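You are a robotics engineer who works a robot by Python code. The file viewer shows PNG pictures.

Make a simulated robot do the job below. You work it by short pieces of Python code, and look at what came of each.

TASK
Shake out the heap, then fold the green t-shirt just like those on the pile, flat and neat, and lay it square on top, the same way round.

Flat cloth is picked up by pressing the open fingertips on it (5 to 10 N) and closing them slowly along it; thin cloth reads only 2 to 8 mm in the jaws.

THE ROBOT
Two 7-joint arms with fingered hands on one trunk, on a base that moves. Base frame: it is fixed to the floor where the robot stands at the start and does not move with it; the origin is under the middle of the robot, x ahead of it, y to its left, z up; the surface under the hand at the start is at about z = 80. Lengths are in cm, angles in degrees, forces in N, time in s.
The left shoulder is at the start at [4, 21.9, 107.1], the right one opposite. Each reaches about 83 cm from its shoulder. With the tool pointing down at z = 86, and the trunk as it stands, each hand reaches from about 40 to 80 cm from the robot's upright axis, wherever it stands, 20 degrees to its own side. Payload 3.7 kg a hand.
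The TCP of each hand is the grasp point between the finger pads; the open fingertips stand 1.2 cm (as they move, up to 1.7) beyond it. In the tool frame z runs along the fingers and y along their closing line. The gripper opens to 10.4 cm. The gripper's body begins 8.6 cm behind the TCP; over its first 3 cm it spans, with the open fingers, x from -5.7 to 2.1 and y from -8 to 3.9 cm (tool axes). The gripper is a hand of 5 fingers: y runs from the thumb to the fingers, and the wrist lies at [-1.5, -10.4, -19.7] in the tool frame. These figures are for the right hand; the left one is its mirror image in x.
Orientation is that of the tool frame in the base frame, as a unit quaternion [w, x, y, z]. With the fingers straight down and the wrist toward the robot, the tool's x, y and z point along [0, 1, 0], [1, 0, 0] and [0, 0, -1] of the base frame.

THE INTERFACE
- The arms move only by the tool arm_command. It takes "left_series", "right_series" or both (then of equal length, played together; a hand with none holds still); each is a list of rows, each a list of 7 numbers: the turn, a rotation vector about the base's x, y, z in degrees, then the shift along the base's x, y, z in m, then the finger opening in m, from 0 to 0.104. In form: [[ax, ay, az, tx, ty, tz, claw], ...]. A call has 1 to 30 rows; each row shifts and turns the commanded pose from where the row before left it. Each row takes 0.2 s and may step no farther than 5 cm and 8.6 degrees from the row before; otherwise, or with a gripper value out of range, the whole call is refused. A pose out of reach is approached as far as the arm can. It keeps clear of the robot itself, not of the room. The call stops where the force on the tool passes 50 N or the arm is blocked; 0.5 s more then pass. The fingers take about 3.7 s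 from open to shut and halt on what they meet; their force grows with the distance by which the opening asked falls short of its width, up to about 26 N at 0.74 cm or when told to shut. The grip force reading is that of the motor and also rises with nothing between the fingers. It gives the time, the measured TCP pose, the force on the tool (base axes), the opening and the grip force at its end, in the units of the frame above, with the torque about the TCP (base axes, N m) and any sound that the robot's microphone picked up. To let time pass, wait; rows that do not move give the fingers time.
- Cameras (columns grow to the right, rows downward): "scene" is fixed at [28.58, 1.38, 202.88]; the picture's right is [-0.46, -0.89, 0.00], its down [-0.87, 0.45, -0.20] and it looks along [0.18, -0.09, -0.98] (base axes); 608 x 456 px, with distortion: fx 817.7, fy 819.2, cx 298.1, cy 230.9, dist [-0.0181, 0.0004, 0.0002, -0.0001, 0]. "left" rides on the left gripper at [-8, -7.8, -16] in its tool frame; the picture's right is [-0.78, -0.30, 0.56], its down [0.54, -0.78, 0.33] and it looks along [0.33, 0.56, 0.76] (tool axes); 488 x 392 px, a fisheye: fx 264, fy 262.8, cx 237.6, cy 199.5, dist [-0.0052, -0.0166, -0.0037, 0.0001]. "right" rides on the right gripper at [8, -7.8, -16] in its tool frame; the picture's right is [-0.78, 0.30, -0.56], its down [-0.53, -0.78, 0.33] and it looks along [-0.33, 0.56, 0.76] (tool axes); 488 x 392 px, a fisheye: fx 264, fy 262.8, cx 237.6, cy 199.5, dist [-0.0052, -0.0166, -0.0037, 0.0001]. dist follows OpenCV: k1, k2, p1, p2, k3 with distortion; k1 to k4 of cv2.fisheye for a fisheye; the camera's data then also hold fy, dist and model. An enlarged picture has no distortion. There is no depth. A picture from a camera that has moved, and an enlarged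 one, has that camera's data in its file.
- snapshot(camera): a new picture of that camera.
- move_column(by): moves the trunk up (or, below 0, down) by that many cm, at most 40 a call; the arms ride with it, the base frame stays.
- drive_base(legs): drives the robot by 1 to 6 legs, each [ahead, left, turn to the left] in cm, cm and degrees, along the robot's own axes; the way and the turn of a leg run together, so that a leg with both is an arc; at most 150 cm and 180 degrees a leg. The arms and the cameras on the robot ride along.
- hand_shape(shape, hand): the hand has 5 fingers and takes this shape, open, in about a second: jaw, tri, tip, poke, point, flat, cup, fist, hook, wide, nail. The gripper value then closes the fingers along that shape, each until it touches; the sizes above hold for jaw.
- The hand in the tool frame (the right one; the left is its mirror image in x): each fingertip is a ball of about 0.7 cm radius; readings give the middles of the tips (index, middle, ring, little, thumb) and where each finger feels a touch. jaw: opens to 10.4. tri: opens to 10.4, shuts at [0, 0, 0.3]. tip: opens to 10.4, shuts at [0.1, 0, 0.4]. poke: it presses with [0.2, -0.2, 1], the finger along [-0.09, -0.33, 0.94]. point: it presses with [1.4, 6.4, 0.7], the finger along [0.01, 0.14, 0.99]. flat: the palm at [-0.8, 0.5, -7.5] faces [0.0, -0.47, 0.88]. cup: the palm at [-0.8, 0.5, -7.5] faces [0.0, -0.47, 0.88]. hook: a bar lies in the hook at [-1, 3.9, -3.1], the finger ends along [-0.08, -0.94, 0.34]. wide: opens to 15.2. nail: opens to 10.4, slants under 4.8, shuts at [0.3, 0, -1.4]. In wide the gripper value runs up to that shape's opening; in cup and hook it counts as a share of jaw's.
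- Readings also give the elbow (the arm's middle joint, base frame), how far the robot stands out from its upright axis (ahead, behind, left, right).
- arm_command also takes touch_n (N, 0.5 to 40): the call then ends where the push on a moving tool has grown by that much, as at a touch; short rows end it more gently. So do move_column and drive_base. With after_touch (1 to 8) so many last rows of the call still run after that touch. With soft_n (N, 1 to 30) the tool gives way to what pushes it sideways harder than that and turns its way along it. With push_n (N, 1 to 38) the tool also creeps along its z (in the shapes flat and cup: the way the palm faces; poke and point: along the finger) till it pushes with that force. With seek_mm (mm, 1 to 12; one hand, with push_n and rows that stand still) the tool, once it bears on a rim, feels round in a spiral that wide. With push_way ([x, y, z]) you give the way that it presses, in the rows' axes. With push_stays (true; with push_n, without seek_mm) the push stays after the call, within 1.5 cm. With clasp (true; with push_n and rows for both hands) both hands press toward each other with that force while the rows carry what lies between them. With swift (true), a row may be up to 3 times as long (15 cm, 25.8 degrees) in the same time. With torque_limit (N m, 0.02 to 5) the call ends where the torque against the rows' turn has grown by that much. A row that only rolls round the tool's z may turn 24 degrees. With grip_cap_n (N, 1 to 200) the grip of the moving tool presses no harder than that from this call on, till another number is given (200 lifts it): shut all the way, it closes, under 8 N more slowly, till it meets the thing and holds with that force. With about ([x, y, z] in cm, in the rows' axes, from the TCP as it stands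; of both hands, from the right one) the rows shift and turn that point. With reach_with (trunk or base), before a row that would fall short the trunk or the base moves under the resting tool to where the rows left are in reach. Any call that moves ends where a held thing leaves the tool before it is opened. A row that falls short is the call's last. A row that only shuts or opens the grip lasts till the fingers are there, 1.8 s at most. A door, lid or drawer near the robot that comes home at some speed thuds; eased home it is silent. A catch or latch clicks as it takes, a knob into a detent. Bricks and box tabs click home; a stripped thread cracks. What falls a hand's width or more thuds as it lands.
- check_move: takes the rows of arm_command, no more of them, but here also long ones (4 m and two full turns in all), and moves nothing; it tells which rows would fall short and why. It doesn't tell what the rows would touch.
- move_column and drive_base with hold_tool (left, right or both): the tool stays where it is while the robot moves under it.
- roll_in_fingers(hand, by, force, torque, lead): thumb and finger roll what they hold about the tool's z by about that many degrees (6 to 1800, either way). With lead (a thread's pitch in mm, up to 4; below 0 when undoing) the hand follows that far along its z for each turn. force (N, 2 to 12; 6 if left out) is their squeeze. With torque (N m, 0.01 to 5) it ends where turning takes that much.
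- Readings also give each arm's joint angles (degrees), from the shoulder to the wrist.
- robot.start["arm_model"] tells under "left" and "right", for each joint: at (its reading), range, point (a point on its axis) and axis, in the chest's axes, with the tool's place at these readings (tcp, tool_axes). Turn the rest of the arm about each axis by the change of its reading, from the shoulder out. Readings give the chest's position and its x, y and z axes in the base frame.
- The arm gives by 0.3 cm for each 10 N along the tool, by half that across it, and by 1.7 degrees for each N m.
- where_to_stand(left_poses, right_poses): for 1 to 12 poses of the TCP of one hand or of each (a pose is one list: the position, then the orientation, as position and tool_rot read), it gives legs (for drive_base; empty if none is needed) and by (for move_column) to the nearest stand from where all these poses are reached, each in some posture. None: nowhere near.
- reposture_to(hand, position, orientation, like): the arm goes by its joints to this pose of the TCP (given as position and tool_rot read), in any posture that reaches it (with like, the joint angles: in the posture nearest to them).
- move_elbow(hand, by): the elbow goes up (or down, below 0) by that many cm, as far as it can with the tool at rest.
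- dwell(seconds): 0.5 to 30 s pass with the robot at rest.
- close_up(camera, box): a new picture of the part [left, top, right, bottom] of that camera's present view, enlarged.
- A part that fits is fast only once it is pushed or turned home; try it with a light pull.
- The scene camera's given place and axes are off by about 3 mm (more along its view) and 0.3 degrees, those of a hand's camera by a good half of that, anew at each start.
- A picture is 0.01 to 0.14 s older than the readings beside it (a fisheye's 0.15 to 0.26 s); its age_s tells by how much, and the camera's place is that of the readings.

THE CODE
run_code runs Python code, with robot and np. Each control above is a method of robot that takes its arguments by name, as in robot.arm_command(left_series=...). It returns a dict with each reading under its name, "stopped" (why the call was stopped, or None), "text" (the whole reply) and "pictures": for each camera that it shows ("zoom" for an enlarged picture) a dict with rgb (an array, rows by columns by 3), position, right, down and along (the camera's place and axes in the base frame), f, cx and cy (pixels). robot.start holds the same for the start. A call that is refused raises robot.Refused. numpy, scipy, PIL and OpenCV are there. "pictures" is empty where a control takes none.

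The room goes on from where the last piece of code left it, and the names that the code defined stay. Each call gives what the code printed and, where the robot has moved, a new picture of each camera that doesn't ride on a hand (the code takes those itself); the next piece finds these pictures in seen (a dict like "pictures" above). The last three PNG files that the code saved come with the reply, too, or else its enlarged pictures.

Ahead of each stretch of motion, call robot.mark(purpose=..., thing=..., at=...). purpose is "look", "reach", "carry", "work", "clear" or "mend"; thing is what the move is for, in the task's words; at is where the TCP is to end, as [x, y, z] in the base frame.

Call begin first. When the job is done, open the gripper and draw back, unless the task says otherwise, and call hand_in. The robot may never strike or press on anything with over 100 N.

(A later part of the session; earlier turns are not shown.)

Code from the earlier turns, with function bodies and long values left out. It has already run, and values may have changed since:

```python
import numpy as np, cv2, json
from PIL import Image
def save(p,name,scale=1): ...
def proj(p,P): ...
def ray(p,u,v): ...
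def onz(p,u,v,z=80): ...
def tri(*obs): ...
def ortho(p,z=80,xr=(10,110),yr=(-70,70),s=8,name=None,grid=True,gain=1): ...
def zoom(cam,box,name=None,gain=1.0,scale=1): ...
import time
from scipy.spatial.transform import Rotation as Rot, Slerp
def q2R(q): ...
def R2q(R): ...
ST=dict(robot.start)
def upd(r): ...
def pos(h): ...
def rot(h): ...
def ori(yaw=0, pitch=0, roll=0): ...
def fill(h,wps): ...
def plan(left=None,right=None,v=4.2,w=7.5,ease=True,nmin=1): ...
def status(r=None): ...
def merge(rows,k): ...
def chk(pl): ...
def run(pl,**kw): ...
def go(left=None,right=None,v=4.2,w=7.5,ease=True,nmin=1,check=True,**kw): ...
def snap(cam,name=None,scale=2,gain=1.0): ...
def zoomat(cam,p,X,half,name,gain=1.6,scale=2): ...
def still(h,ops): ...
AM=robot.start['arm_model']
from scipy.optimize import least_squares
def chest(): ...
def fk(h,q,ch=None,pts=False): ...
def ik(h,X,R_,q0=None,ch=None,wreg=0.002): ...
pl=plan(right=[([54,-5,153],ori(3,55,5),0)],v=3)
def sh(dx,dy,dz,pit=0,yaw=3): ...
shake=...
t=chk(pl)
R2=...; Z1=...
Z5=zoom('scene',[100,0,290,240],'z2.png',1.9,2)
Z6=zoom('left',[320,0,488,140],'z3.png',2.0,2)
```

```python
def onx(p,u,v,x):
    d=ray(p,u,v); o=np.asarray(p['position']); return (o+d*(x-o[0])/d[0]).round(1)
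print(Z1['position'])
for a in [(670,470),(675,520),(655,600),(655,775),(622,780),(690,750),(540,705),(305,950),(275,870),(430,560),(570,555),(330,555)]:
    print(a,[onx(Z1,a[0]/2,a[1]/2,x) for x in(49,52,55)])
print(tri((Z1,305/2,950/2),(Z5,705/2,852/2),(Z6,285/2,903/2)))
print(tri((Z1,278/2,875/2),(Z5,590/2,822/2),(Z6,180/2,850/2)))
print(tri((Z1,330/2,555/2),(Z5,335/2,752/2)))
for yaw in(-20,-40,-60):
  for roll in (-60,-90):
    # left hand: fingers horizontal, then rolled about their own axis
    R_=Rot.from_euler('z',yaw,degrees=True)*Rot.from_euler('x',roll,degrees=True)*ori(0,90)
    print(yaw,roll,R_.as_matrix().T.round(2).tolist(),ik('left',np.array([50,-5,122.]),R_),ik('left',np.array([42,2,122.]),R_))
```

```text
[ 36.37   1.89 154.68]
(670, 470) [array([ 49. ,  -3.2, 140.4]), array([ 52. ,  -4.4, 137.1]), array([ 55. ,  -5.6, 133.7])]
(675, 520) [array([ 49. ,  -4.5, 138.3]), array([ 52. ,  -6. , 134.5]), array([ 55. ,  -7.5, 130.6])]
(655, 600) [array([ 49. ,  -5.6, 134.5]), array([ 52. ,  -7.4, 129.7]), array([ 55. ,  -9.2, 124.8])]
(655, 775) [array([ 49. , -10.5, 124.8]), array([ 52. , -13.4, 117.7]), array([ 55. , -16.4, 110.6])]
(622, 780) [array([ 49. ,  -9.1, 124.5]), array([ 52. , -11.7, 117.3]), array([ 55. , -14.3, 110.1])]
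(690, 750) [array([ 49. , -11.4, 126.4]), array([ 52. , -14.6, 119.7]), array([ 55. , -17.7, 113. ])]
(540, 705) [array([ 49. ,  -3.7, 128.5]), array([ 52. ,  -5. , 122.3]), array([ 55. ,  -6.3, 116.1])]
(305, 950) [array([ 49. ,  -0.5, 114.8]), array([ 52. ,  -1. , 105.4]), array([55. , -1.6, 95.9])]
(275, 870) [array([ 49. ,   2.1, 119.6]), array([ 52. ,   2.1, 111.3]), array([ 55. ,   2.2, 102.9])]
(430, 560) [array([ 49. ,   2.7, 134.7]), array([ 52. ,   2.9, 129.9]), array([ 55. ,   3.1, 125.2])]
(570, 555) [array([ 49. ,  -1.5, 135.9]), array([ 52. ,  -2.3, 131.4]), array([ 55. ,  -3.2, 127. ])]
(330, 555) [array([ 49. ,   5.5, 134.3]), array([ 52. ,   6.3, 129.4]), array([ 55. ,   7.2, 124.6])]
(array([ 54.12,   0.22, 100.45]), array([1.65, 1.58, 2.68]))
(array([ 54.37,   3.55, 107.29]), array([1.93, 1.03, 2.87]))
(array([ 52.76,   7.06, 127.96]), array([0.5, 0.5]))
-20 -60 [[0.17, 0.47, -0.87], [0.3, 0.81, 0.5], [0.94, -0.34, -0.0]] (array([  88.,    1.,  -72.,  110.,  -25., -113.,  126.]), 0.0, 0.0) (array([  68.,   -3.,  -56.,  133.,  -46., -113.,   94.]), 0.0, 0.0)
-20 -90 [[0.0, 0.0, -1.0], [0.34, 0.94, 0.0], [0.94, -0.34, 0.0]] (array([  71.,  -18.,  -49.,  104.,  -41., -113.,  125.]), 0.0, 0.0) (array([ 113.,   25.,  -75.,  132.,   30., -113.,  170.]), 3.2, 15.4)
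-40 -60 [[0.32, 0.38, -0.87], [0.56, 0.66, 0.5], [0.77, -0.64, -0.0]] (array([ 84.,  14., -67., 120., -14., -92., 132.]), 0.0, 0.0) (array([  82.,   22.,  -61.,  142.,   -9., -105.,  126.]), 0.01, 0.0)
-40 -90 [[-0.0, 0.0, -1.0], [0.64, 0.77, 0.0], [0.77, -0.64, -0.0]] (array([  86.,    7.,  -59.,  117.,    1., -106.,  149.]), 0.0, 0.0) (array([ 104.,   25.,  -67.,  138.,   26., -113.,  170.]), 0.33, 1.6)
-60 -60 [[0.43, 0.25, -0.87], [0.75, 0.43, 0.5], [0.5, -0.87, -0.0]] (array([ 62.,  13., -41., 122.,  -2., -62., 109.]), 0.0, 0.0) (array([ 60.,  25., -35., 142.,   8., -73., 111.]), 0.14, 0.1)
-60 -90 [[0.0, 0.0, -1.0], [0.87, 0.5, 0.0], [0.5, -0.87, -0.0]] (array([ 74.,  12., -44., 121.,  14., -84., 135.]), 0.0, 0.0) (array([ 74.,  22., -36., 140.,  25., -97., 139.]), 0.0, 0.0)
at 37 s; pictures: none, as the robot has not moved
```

```python
TH=-17.5
E1=np.array([np.cos(np.radians(TH)),np.sin(np.radians(TH)),0]); E2=np.array([-E1[1],E1[0],0]); E3=np.array([0,0,1.])
def T(a,b,z): return a*E1+b*E2+z*E3
def toT(X): X=np.asarray(X,float); return np.array([X@E1,X@E2,X[2]]).round(2)
def oT(yaw=0,pitch=0,roll=0): return ori(yaw+TH,pitch,roll)
def orthoT(p,z=80,ar=(5,105),br=(-45,85),s=8,name=None,gain=1.5,marks=()):
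    A=np.arange(ar[1],ar[0],-1/s); B=np.arange(br[1],br[0],-1/s); BB,AA=np.meshgrid(B,A)
    P=AA[...,None]*E1+BB[...,None]*E2+z*E3
    uv=proj(p,P).astype(np.float32)
    back=((P-np.asarray(p['position']))@np.asarray(p['along']))<=0; uv[back]=-10
    im=cv2.remap(np.asarray(p['rgb']).astype(np.uint8),uv[...,0],uv[...,1],cv2.INTER_CUBIC)
    im=np.clip(255*(im/255.)**(1/gain),0,255).astype(np.uint8)
    if name: Image.fromarray(gridT(im,ar,br,s,marks)).save(name)
    return im
def gridT(im,ar,br,s,marks=(),step=10):
    ov=im.copy()
    As=range(int(np.ceil(ar[0]/step)*step),int(ar[1])+1,step); Bs=range(int(np.ceil(br[0]/step)*step),int(br[1])+1,step)
    for a in As: r=int(round((ar[1]-a)*s)); cv2.line(ov,(0,r),(im.shape[1],r),(0,255,255),1)
    for b in Bs: c=int(round((br[1]-b)*s)); cv2.line(ov,(c,0),(c,im.shape[0]),(0,255,255),1)
    im=cv2.addWeighted(ov,0.3,im,0.7,0)
    for a in As: cv2.putText(im,str(a),(2,int((ar[1]-a)*s)-2),0,0.45,(255,0,0),1)
    for b in Bs: cv2.putText(im,str(b),(int((br[1]-b)*s)+2,12),0,0.45,(255,0,0),1)
    for m in marks: cv2.circle(im,(int((br[1]-m[1])*s),int((ar[1]-m[0])*s)),4,(255,0,255),1)
    return im
def drive_to(a,b,head=0,**kw):
    x,y,h=ST['robot x, y, heading']; tgt=T(a,b,0); dth=head+TH-h
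    d=Rot.from_euler('z',-(h+dth/2),degrees=True).apply([tgt[0]-x,tgt[1]-y,0])/np.sinc(np.radians(dth)/2/np.pi)
    t0=time.time(); r=robot.drive_base(legs=[[float(d[0]),float(d[1]),float(dth)]],**kw); upd(r); print('wall',round(time.time()-t0)); return r
def statT():
    x,y,h=ST['robot x, y, heading']
    print('t',ST['t'],'stopped',ST.get('stopped'),'base',toT([x,y,0])[:2],round(h-TH,1),'chest z',ST['chest position'][2])
    for hh in('left','right'): print(' ',hh,toT(pos(hh)),'F',toT(ST[hh+'_contact_force']).round(1),'op',ST[hh+'_opening'],'g',ST[hh+'_grasp_force'],'q',ST[hh+'_joint angles'])
robot.mark(purpose="carry",thing="green t-shirt (to the free part of the table)",at=[58,5,150])
r=drive_to(0,26); print(r['text']); statT()
```

```text
wall 111
t: 39.6
left_position: [62.22, 30.41, 108.13]
left_tool_rot: [0.002, 0.806, 0.591, -0.003]
left_contact_force: [-0.5, -0.1, 0.5]
left_wrist_torque: [0.04, -0.04, 0.03]
left_opening: 10.37
left_grasp_force: 0.0
left_shape: jaw
left_fingertips: [[-0.6, 5.84, 0.31], [1.09, 5.93, 0.43], [2.76, 5.94, -0.1], [4.27, 5.7, -1.87], [0.0, -5.93, 0.11]]
left_joint angles: [103.6, 46.1, -67.7, 101.6, 75.3, -97.6, 51.3]
left_elbow: [45.81, 59.5, 113.41]
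right_position: [57.74, 5.23, 149.93]
right_tool_rot: [0.317, 0.724, 0.538, 0.293]
right_contact_force: [-0.3, 0.2, -1.0]
right_wrist_torque: [-0.03, 0.13, 0.07]
right_opening: 0.62
right_grasp_force: 25.8
right_shape: jaw
right_fingertips: [[0.08, 1.56, 0.47], [-1.2, 1.22, 0.45], [-2.83, 0.65, 0.05], [-4.25, 0.74, -1.2], [0.12, -0.48, 0.11]]
right_joint angles: [136.6, 7.6, -59.9, 52.8, -133.2, 79.0, -138.0]
right_elbow: [24.3, -4.9, 130.82]
trunk travel left (down, up): [-30.9, 16.3]
robot x, y, heading: [7.87, 25.87, -17.6]
stands out: [58.0, 39.0, 51.0, 32.0]
chest position: [7.87, 25.96, 107.1]
chest axes: [[0.9549, -0.2968, -0.0021], [0.2968, 0.9549, -0.0018], [0.0025, 0.0011, 1.0]]
t 39.6 stopped None base [-0.27 27.04] -0.1 chest z 107.1
  left [ 50.2   47.71 108.13] F [-0.4 -0.2  0.5] op 10.37 g 0.0 q [103.6, 46.1, -67.7, 101.6, 75.3, -97.6, 51.3]
  right [ 53.49  22.35 149.93] F [-0.4  0.1 -1. ] op 0.62 g 25.8 q [136.6, 7.6, -59.9, 52.8, -133.2, 79.0, -138.0]
at 40 s; pictures: scene
```

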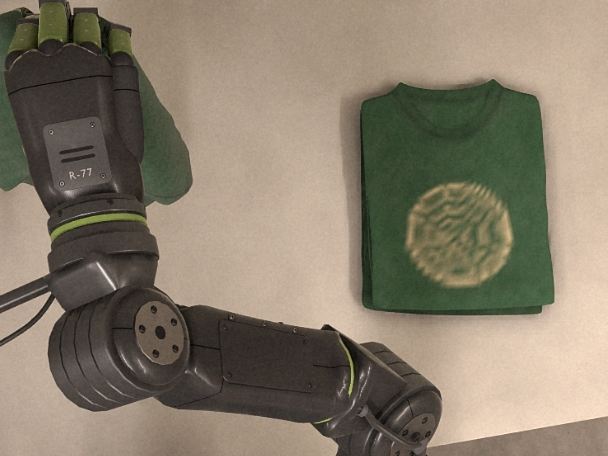

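```python
PILE=zoom('scene',[320,60,590,330],'z1.png',1.5,2)
orthoT(PILE,z=84,ar=(25,80),br=(-45,10),s=16,name='o1.png')
wr=[(T(50,32,134),oT(-8,45),0),(T(60,20,109),oT(-20,25),0),(T(72,8,86),oT(-30,10),0)]
wl=[(T(46,58,108),oT(0),8),(T(45,58,103),oT(0),7),(T(44,54,100),oT(0),7)]
pl=plan(left=wl,right=wr,v=3.8); print(len(pl['right']),chk(pl))
```

```text
23 every row is in reach
left fingertips at the last pose, as now bent (base frame): [[63.4, 35.8, 99.9], [64.0, 37.4, 99.8], [64.6, 39.0, 100.2], [64.7, 40.5, 102.1], [52.4, 39.9, 99.9]]
right fingertips at the last pose, as now bent (base frame): [[72.1, -15.2, 85.8], [71.0, -15.8, 85.8], [69.4, -16.4, 86.0], [68.3, -17.3, 87.3], [70.8, -13.7, 85.8]]
at 42 s; pictures: scene, z1.png, o1.png
```

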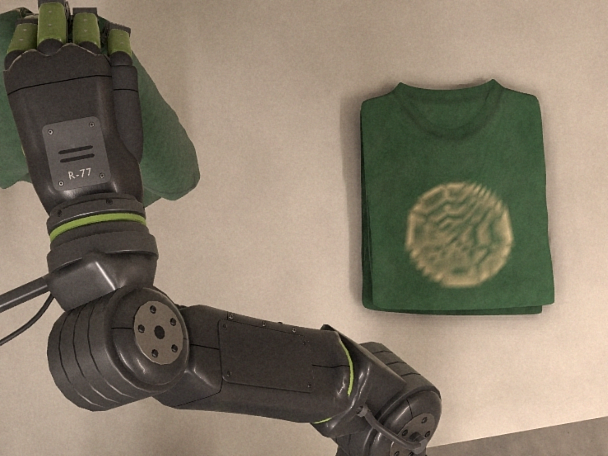

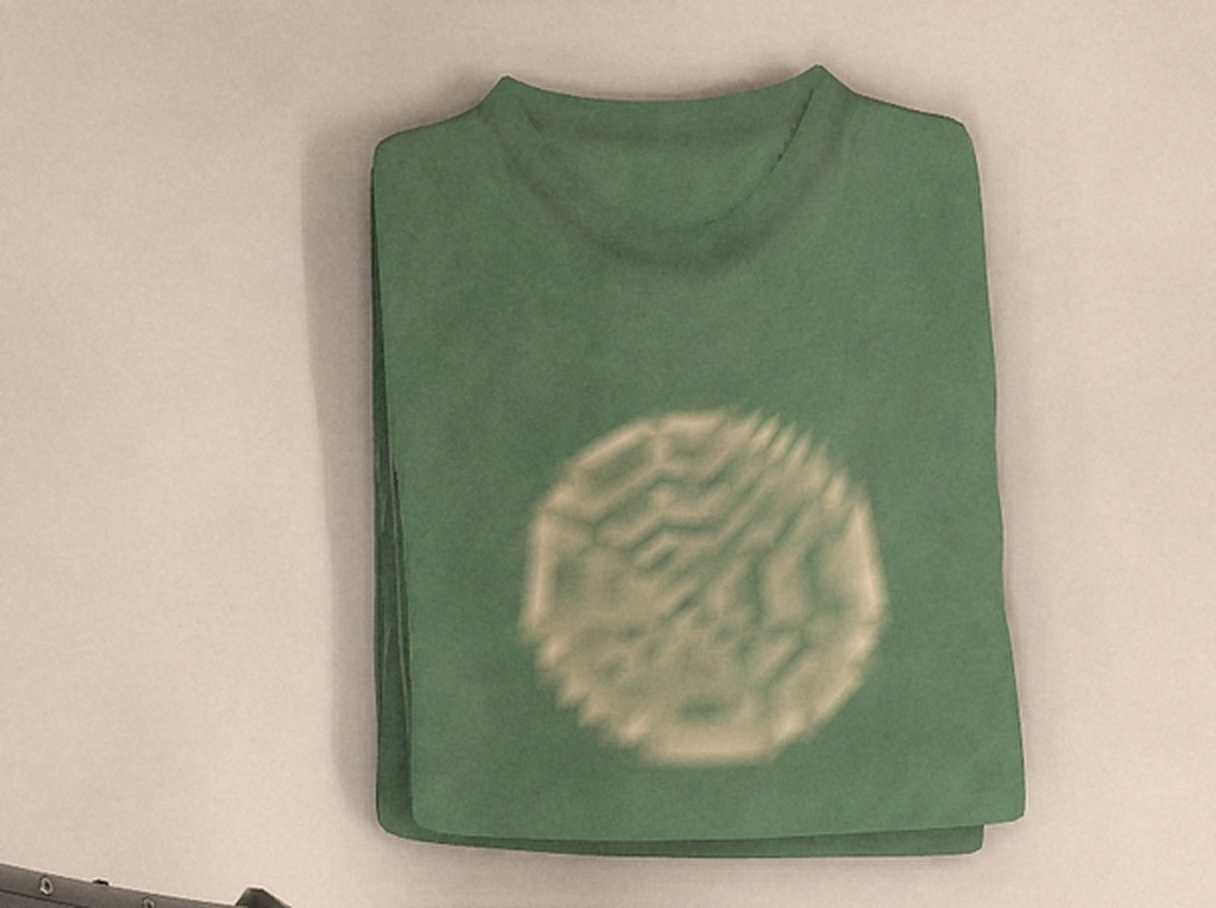

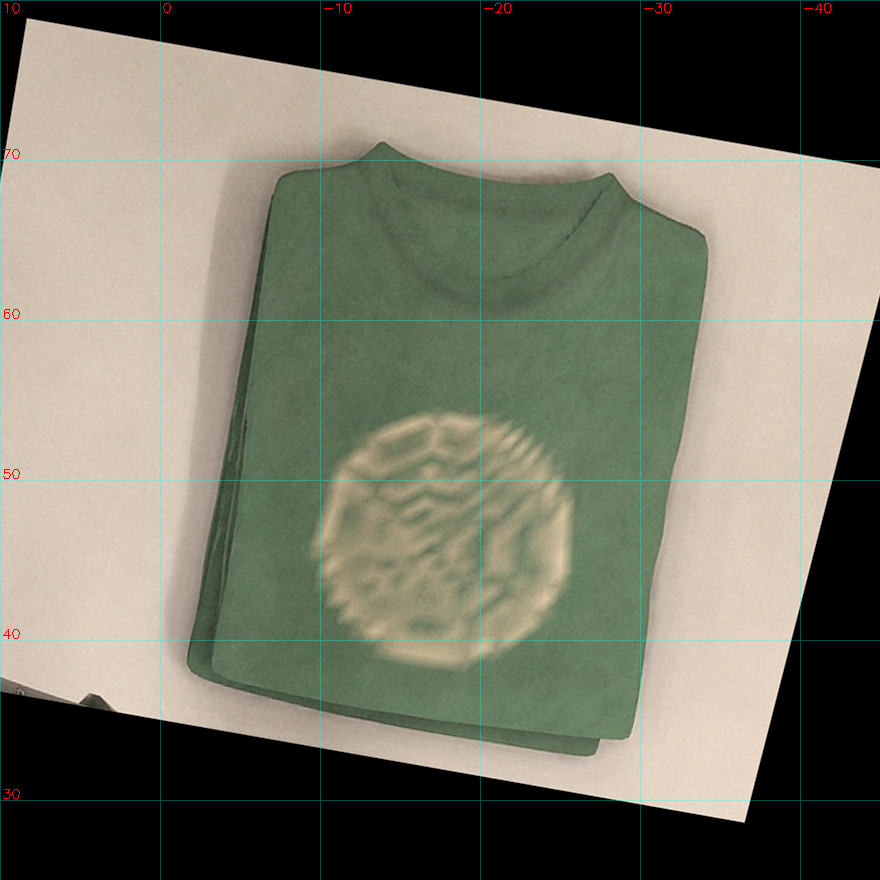

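```python
robot.mark(purpose="work",thing="green t-shirt (draw it out on the table)",at=T(72,8,86).round(1).tolist())
r=run(pl); statT()
S=snap('scene'); Lc=snap('left','l.png'); Rc=snap('right','r.png',gain=1.5)
Zs=zoom('scene',[0,0,360,330],'z1.png',1.8,2)
```

```text
rows=23 wall=173.3
t 48.1 stopped None base [-0.27 27.04] -0.1 chest z 107.14
  left [ 43.85  53.84 100.12] F [-0.1  0.1  0.4] op 7.19 g 0.1 q [92.2, 66.6, -65.3, 122.5, 74.6, -90.3, 52.7]
  right [71.9   7.85 85.97] F [-0.7  0.3  0.3] op 0.48 g 26.1 q [90.6, 17.6, -99.6, 54.5, -130.8, 67.8, -100.8]
at 50 s; pictures: scene, l.png, r.png, z1.png
```

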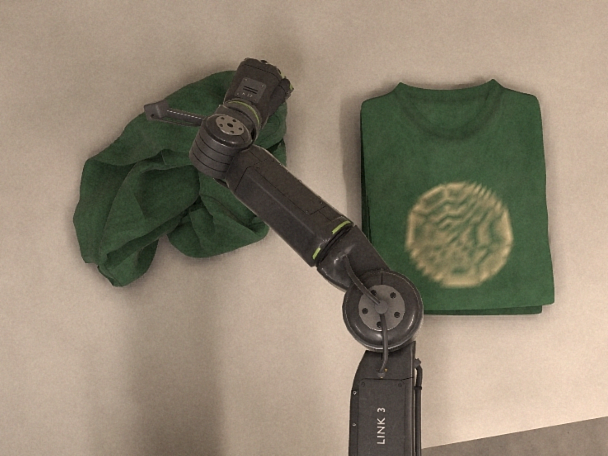

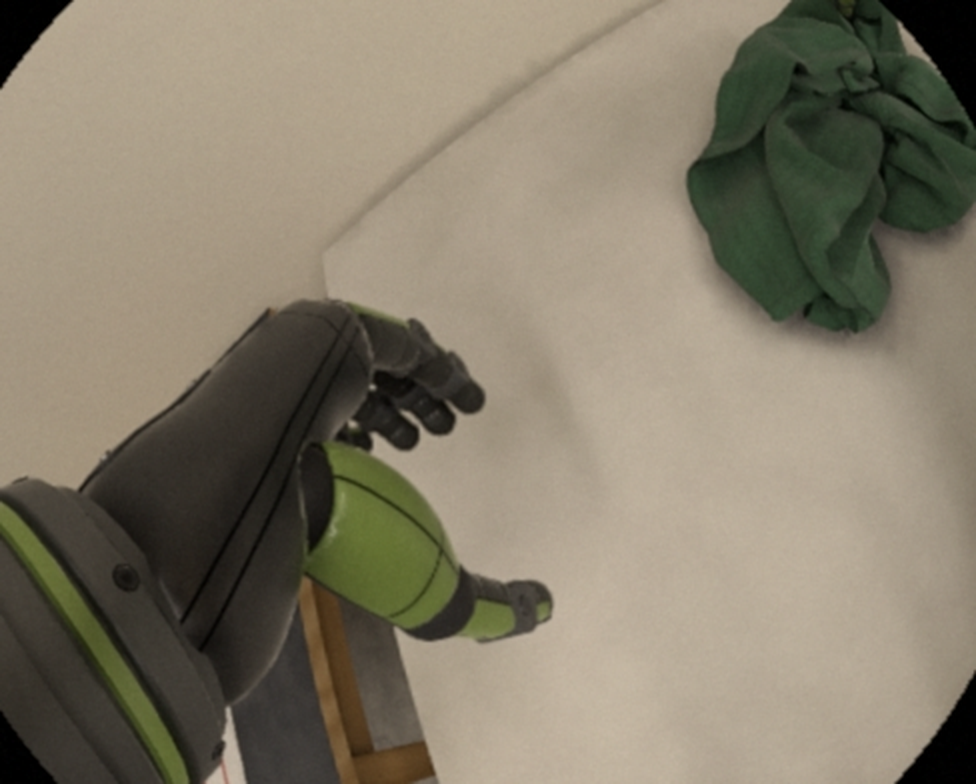

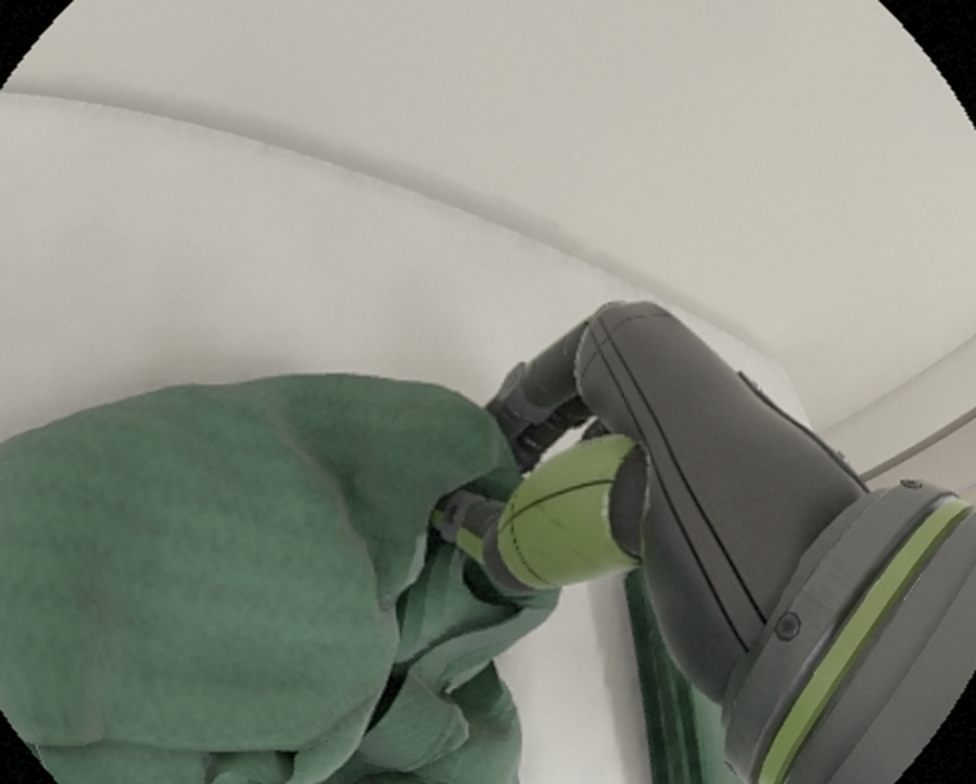

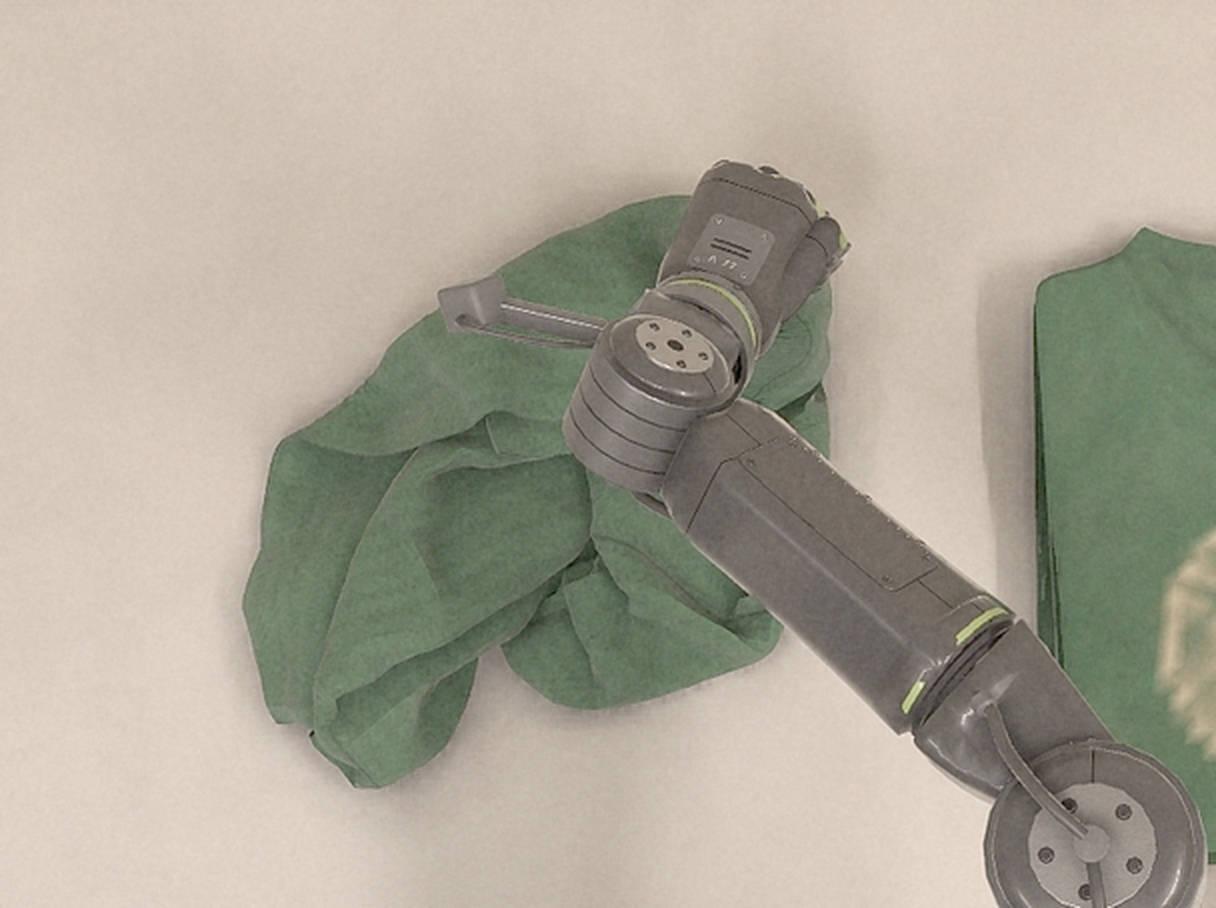

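```python
robot.mark(purpose="clear",thing="green t-shirt",at=T(50,-3,102).round(1).tolist())
pl=plan(right=[(T(72,8,88),oT(-30,10),5.0),(T(70,5,98),oT(-25,5),6.5),(T(50,-4,102),oT(0,0),7)],v=3.5)
pl['right']=still('right',[4.0])['right']+pl['right']
for row in pl['right'][1:]: row[6]=max(row[6],0.05)
print(chk(pl)); r=run(pl); statT()
S=snap('scene'); Lc=snap('left'); Rc=snap('right')
Zs=zoom('scene',[50,50,330,300],'z1.png',1.8,2)
Zr=zoomat('right',Rc,T(58,18,83),110,'z2.png',1.9)
Zl=zoomat('left',Lc,T(58,20,83),90,'z3.png',1.9)
```

```text
every row is in reach
right fingertips at the last pose, as now bent (base frame): [[48.1, -18.9, 101.5], [47.3, -20.3, 101.6], [46.2, -21.6, 102.0], [45.9, -23.0, 103.2], [46.0, -18.4, 101.8]]
rows=13 wall=69.2
t 55.4 stopped None base [-0.27 27.04] -0.1 chest z 107.23
  left [ 43.88  53.73 100.14] F [0.  0.  0.5] op 7.19 g 0.0 q [93.7, 66.8, -67.4, 122.4, 74.7, -89.4, 52.8]
  right [ 50.08  -3.91 102.02] F [-0.2  0.1 -0.2] op 6.79 g 0.0 q [107.9, 65.1, -84.8, 105.4, -101.2, 80.6, -138.9]
at 55 s; pictures: scene, z1.png, z2.png, z3.png
```

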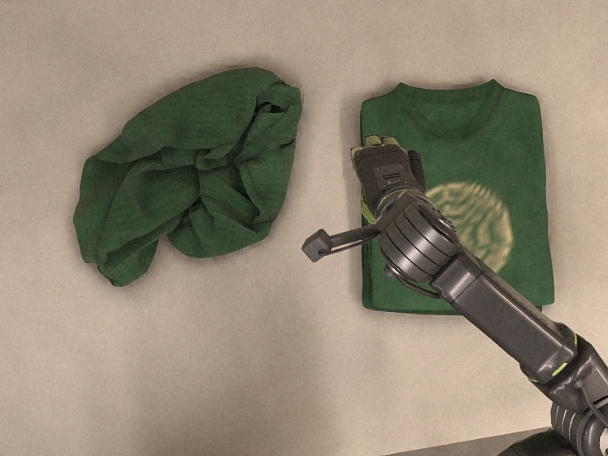

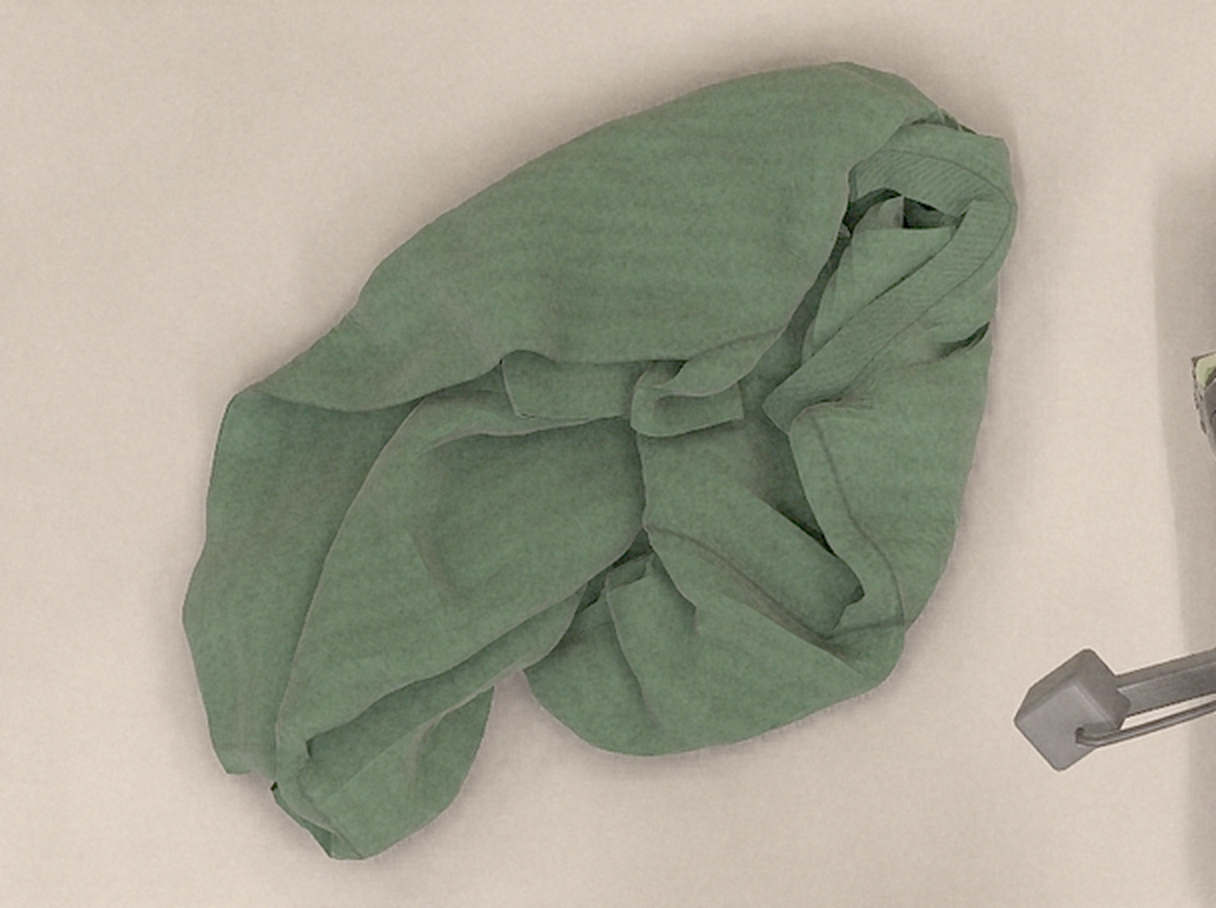

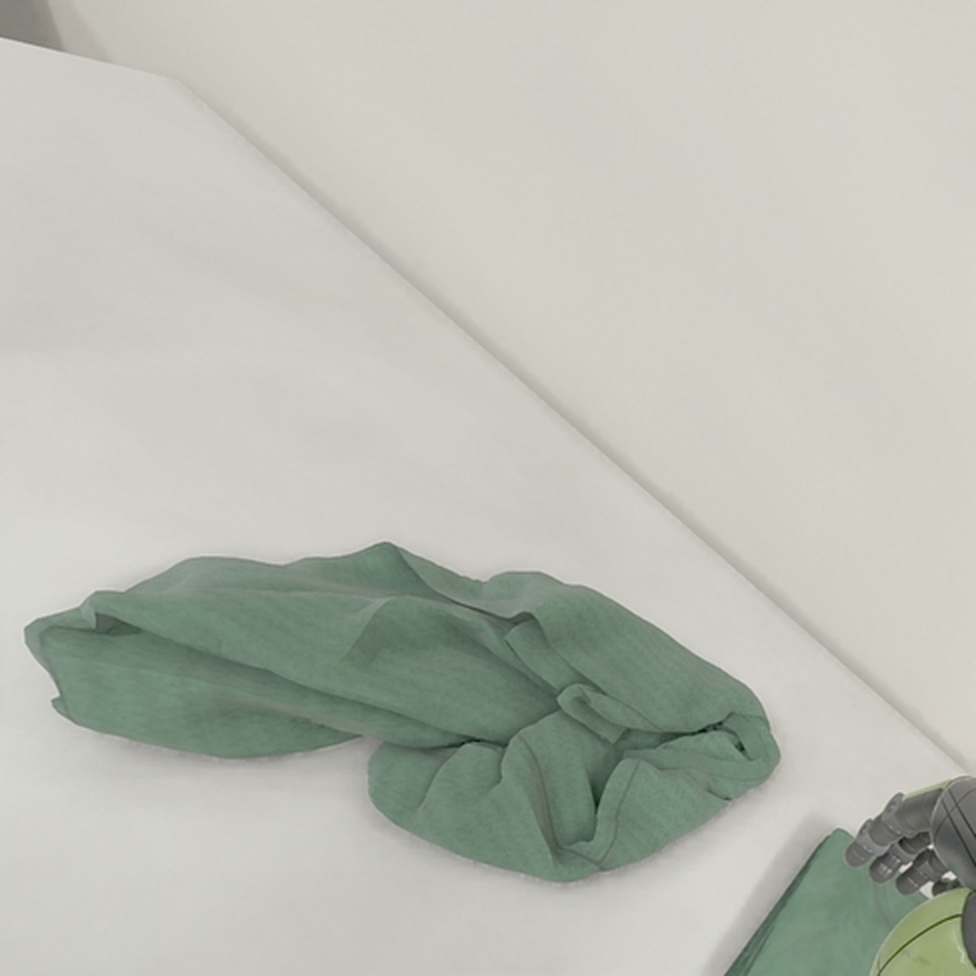

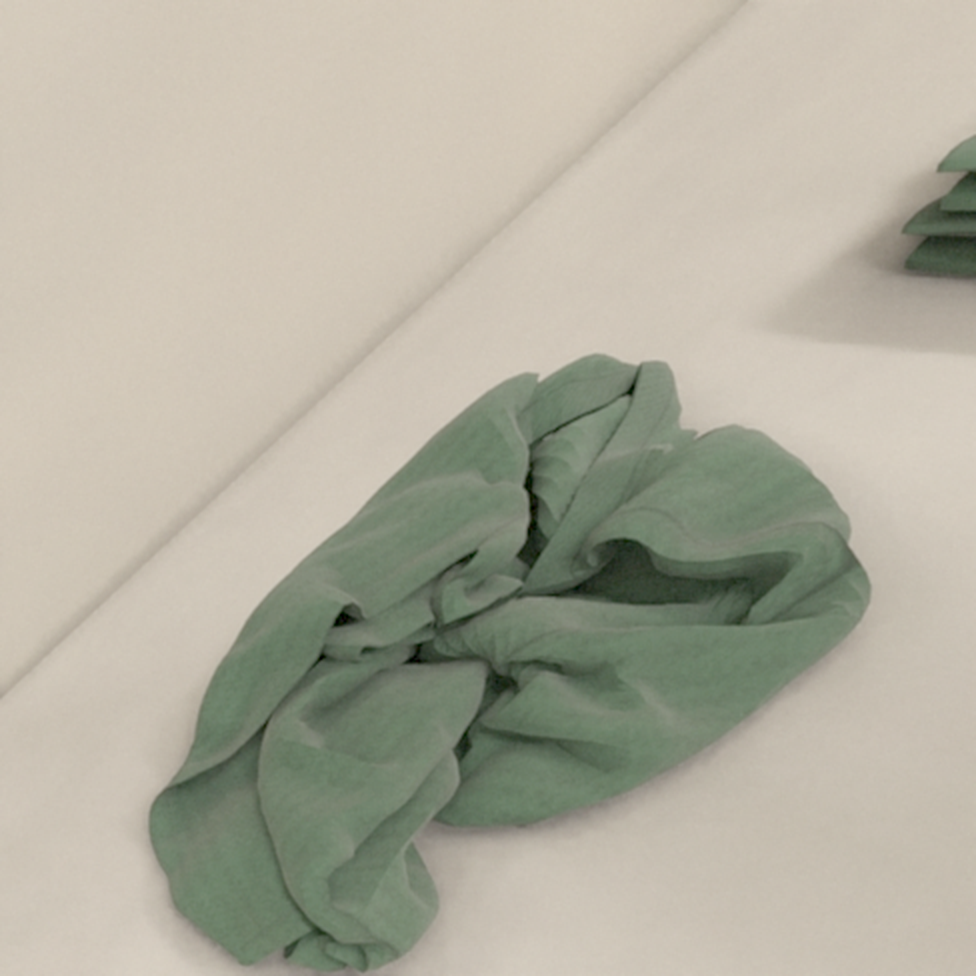

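```python
Za=zoom('scene',[65,200,185,295],'z1.png',2.0,2)
Zb=zoomat('left',Lc,toT(onz(Zs,330/2,780/2,82)) [0]*E1+toT(onz(Zs,330/2,780/2,82))[1]*E2+82*E3,45,'z2.png',2.0)
Zc=zoom('scene',[95,120,245,235],'z3.png',2.0,2)
print('shoulder end',toT(tri((Zs,900/2,625/2),(Zr,600/2,862/2),(Zl,845/2,540/2))[0]),tri((Zs,900/2,625/2),(Zr,600/2,862/2),(Zl,845/2,540/2))[1])
print('neck pt',toT(tri((Zs,765/2,408/2),(Zl,525/2,592/2))[0]))
print('hem end',toT(onz(Zs,340/2,850/2,81)))
```

```text
shoulder end [53.23  9.08 83.96] [0.56 0.56 0.47]
neck pt [63.02 13.45 83.16]
hem end [48.21 33.92 81.  ]
at 55 s; pictures: z1.png, z2.png, z3.png
```

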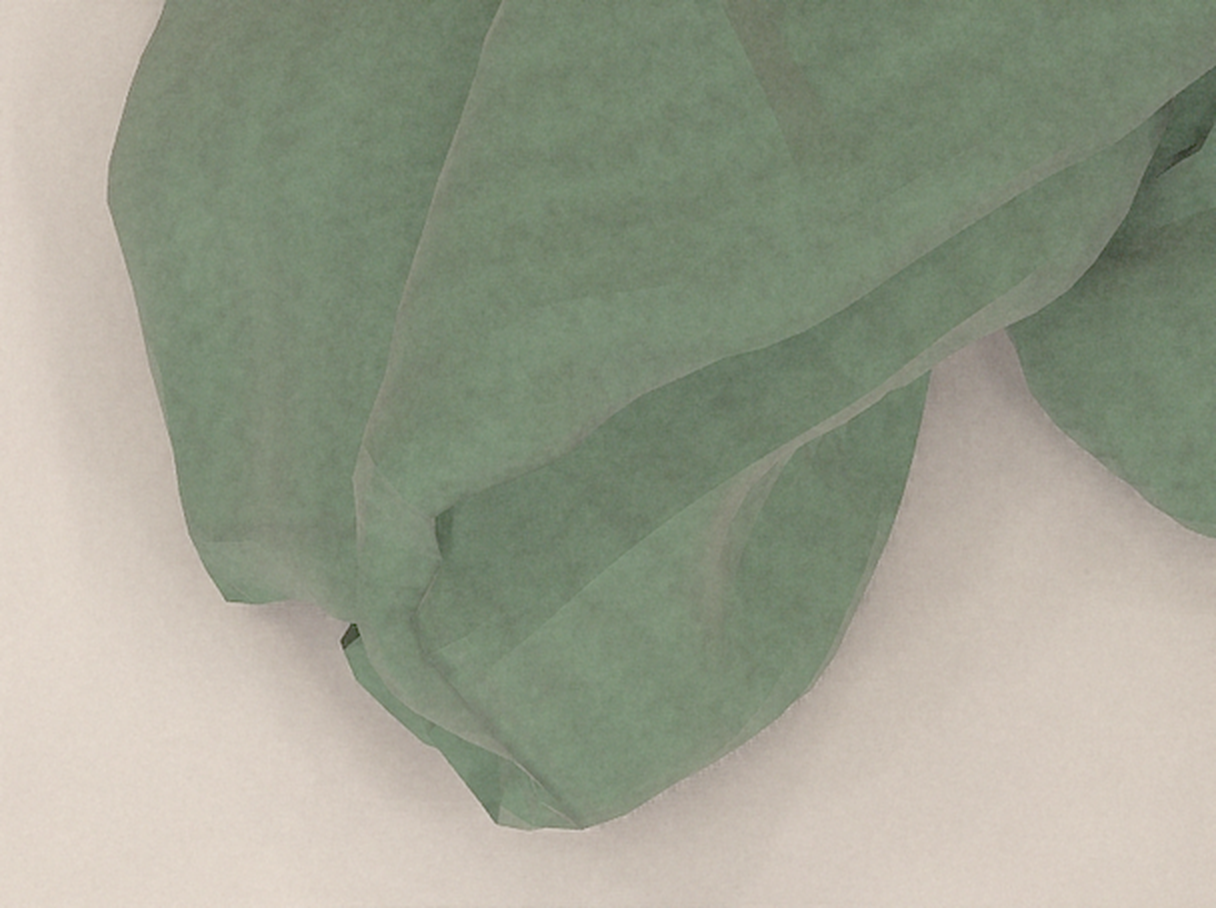

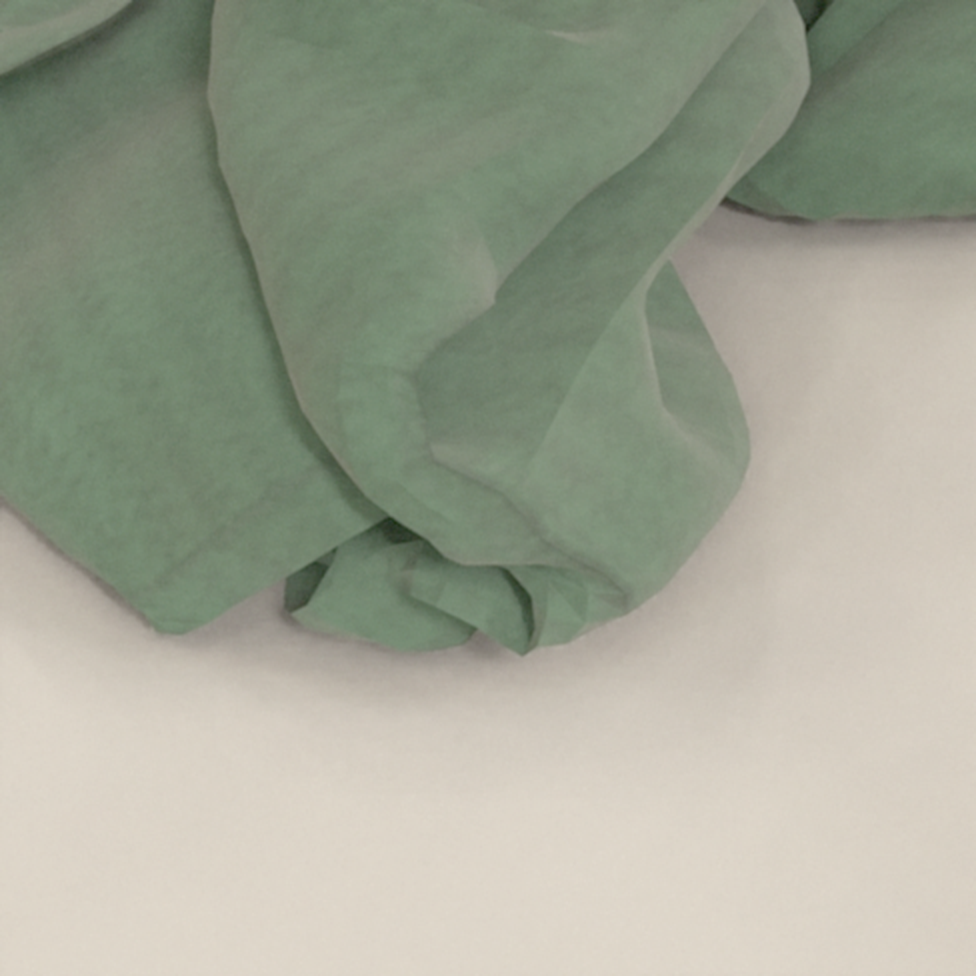

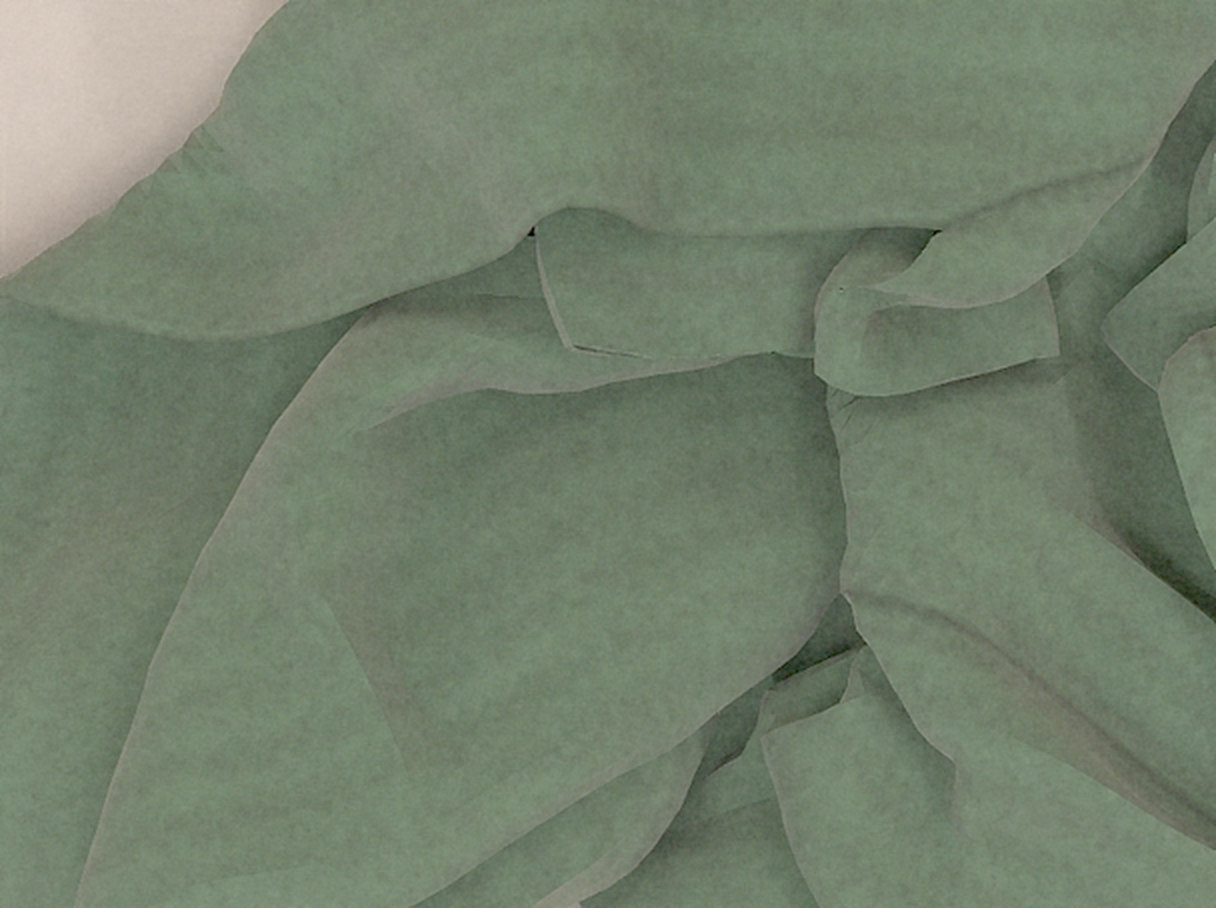

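```python
Zd=zoomat('right',Rc,T(52,30,82),36,'z1.png',2.0)
Ze=zoomat('right',Rc,T(55,11,83),50,'z2.png',2.0)
Zf=zoom('scene',[185,140,305,265],'z3.png',2.0,2)
def tT(*o):
    X,e=tri(*[(p,u/2,v/2) for p,u,v in o]); return toT(X),e
print('ridge end',tT((Za,478,680),(Zb,522,500)))
print('ridge mid',tT((Za,780,445),(Zb,645,290)))
print('dent',tT((Za,437,515),(Zb,495,300)))
print('band',tT((Za,422,630),(Zb,432,455)))
print('tip',tT((Za,583,826),(Zb,628,608)))
print('tip2',tT((Za,498,823),(Zb,523,655)))
print('under',tT((Za,343,645),(Zb,290,612)))
print('left corner',tT((Za,228,600),(Zb,170,632)))
```

```text
ridge end (array([48.97, 33.21, 86.17]), array([0.31, 0.31]))
ridge mid (array([52.15, 28.53, 84.28]), array([0.32, 0.32]))
dent (array([50.78, 32.75, 89.64]), array([0.38, 0.38]))
band (array([49.93, 33.86, 87.05]), array([0.07, 0.07]))
tip (array([47.03, 32.47, 83.82]), array([0.17, 0.17]))
tip2 (array([47.42, 33.87, 83.17]), array([0.17, 0.17]))
under (array([50.67, 35.93, 82.8 ]), array([0.17, 0.17]))
left corner (array([51.78, 37.69, 82.46]), array([0.13, 0.13]))
at 55 s; pictures: z1.png, z2.png, z3.png
```

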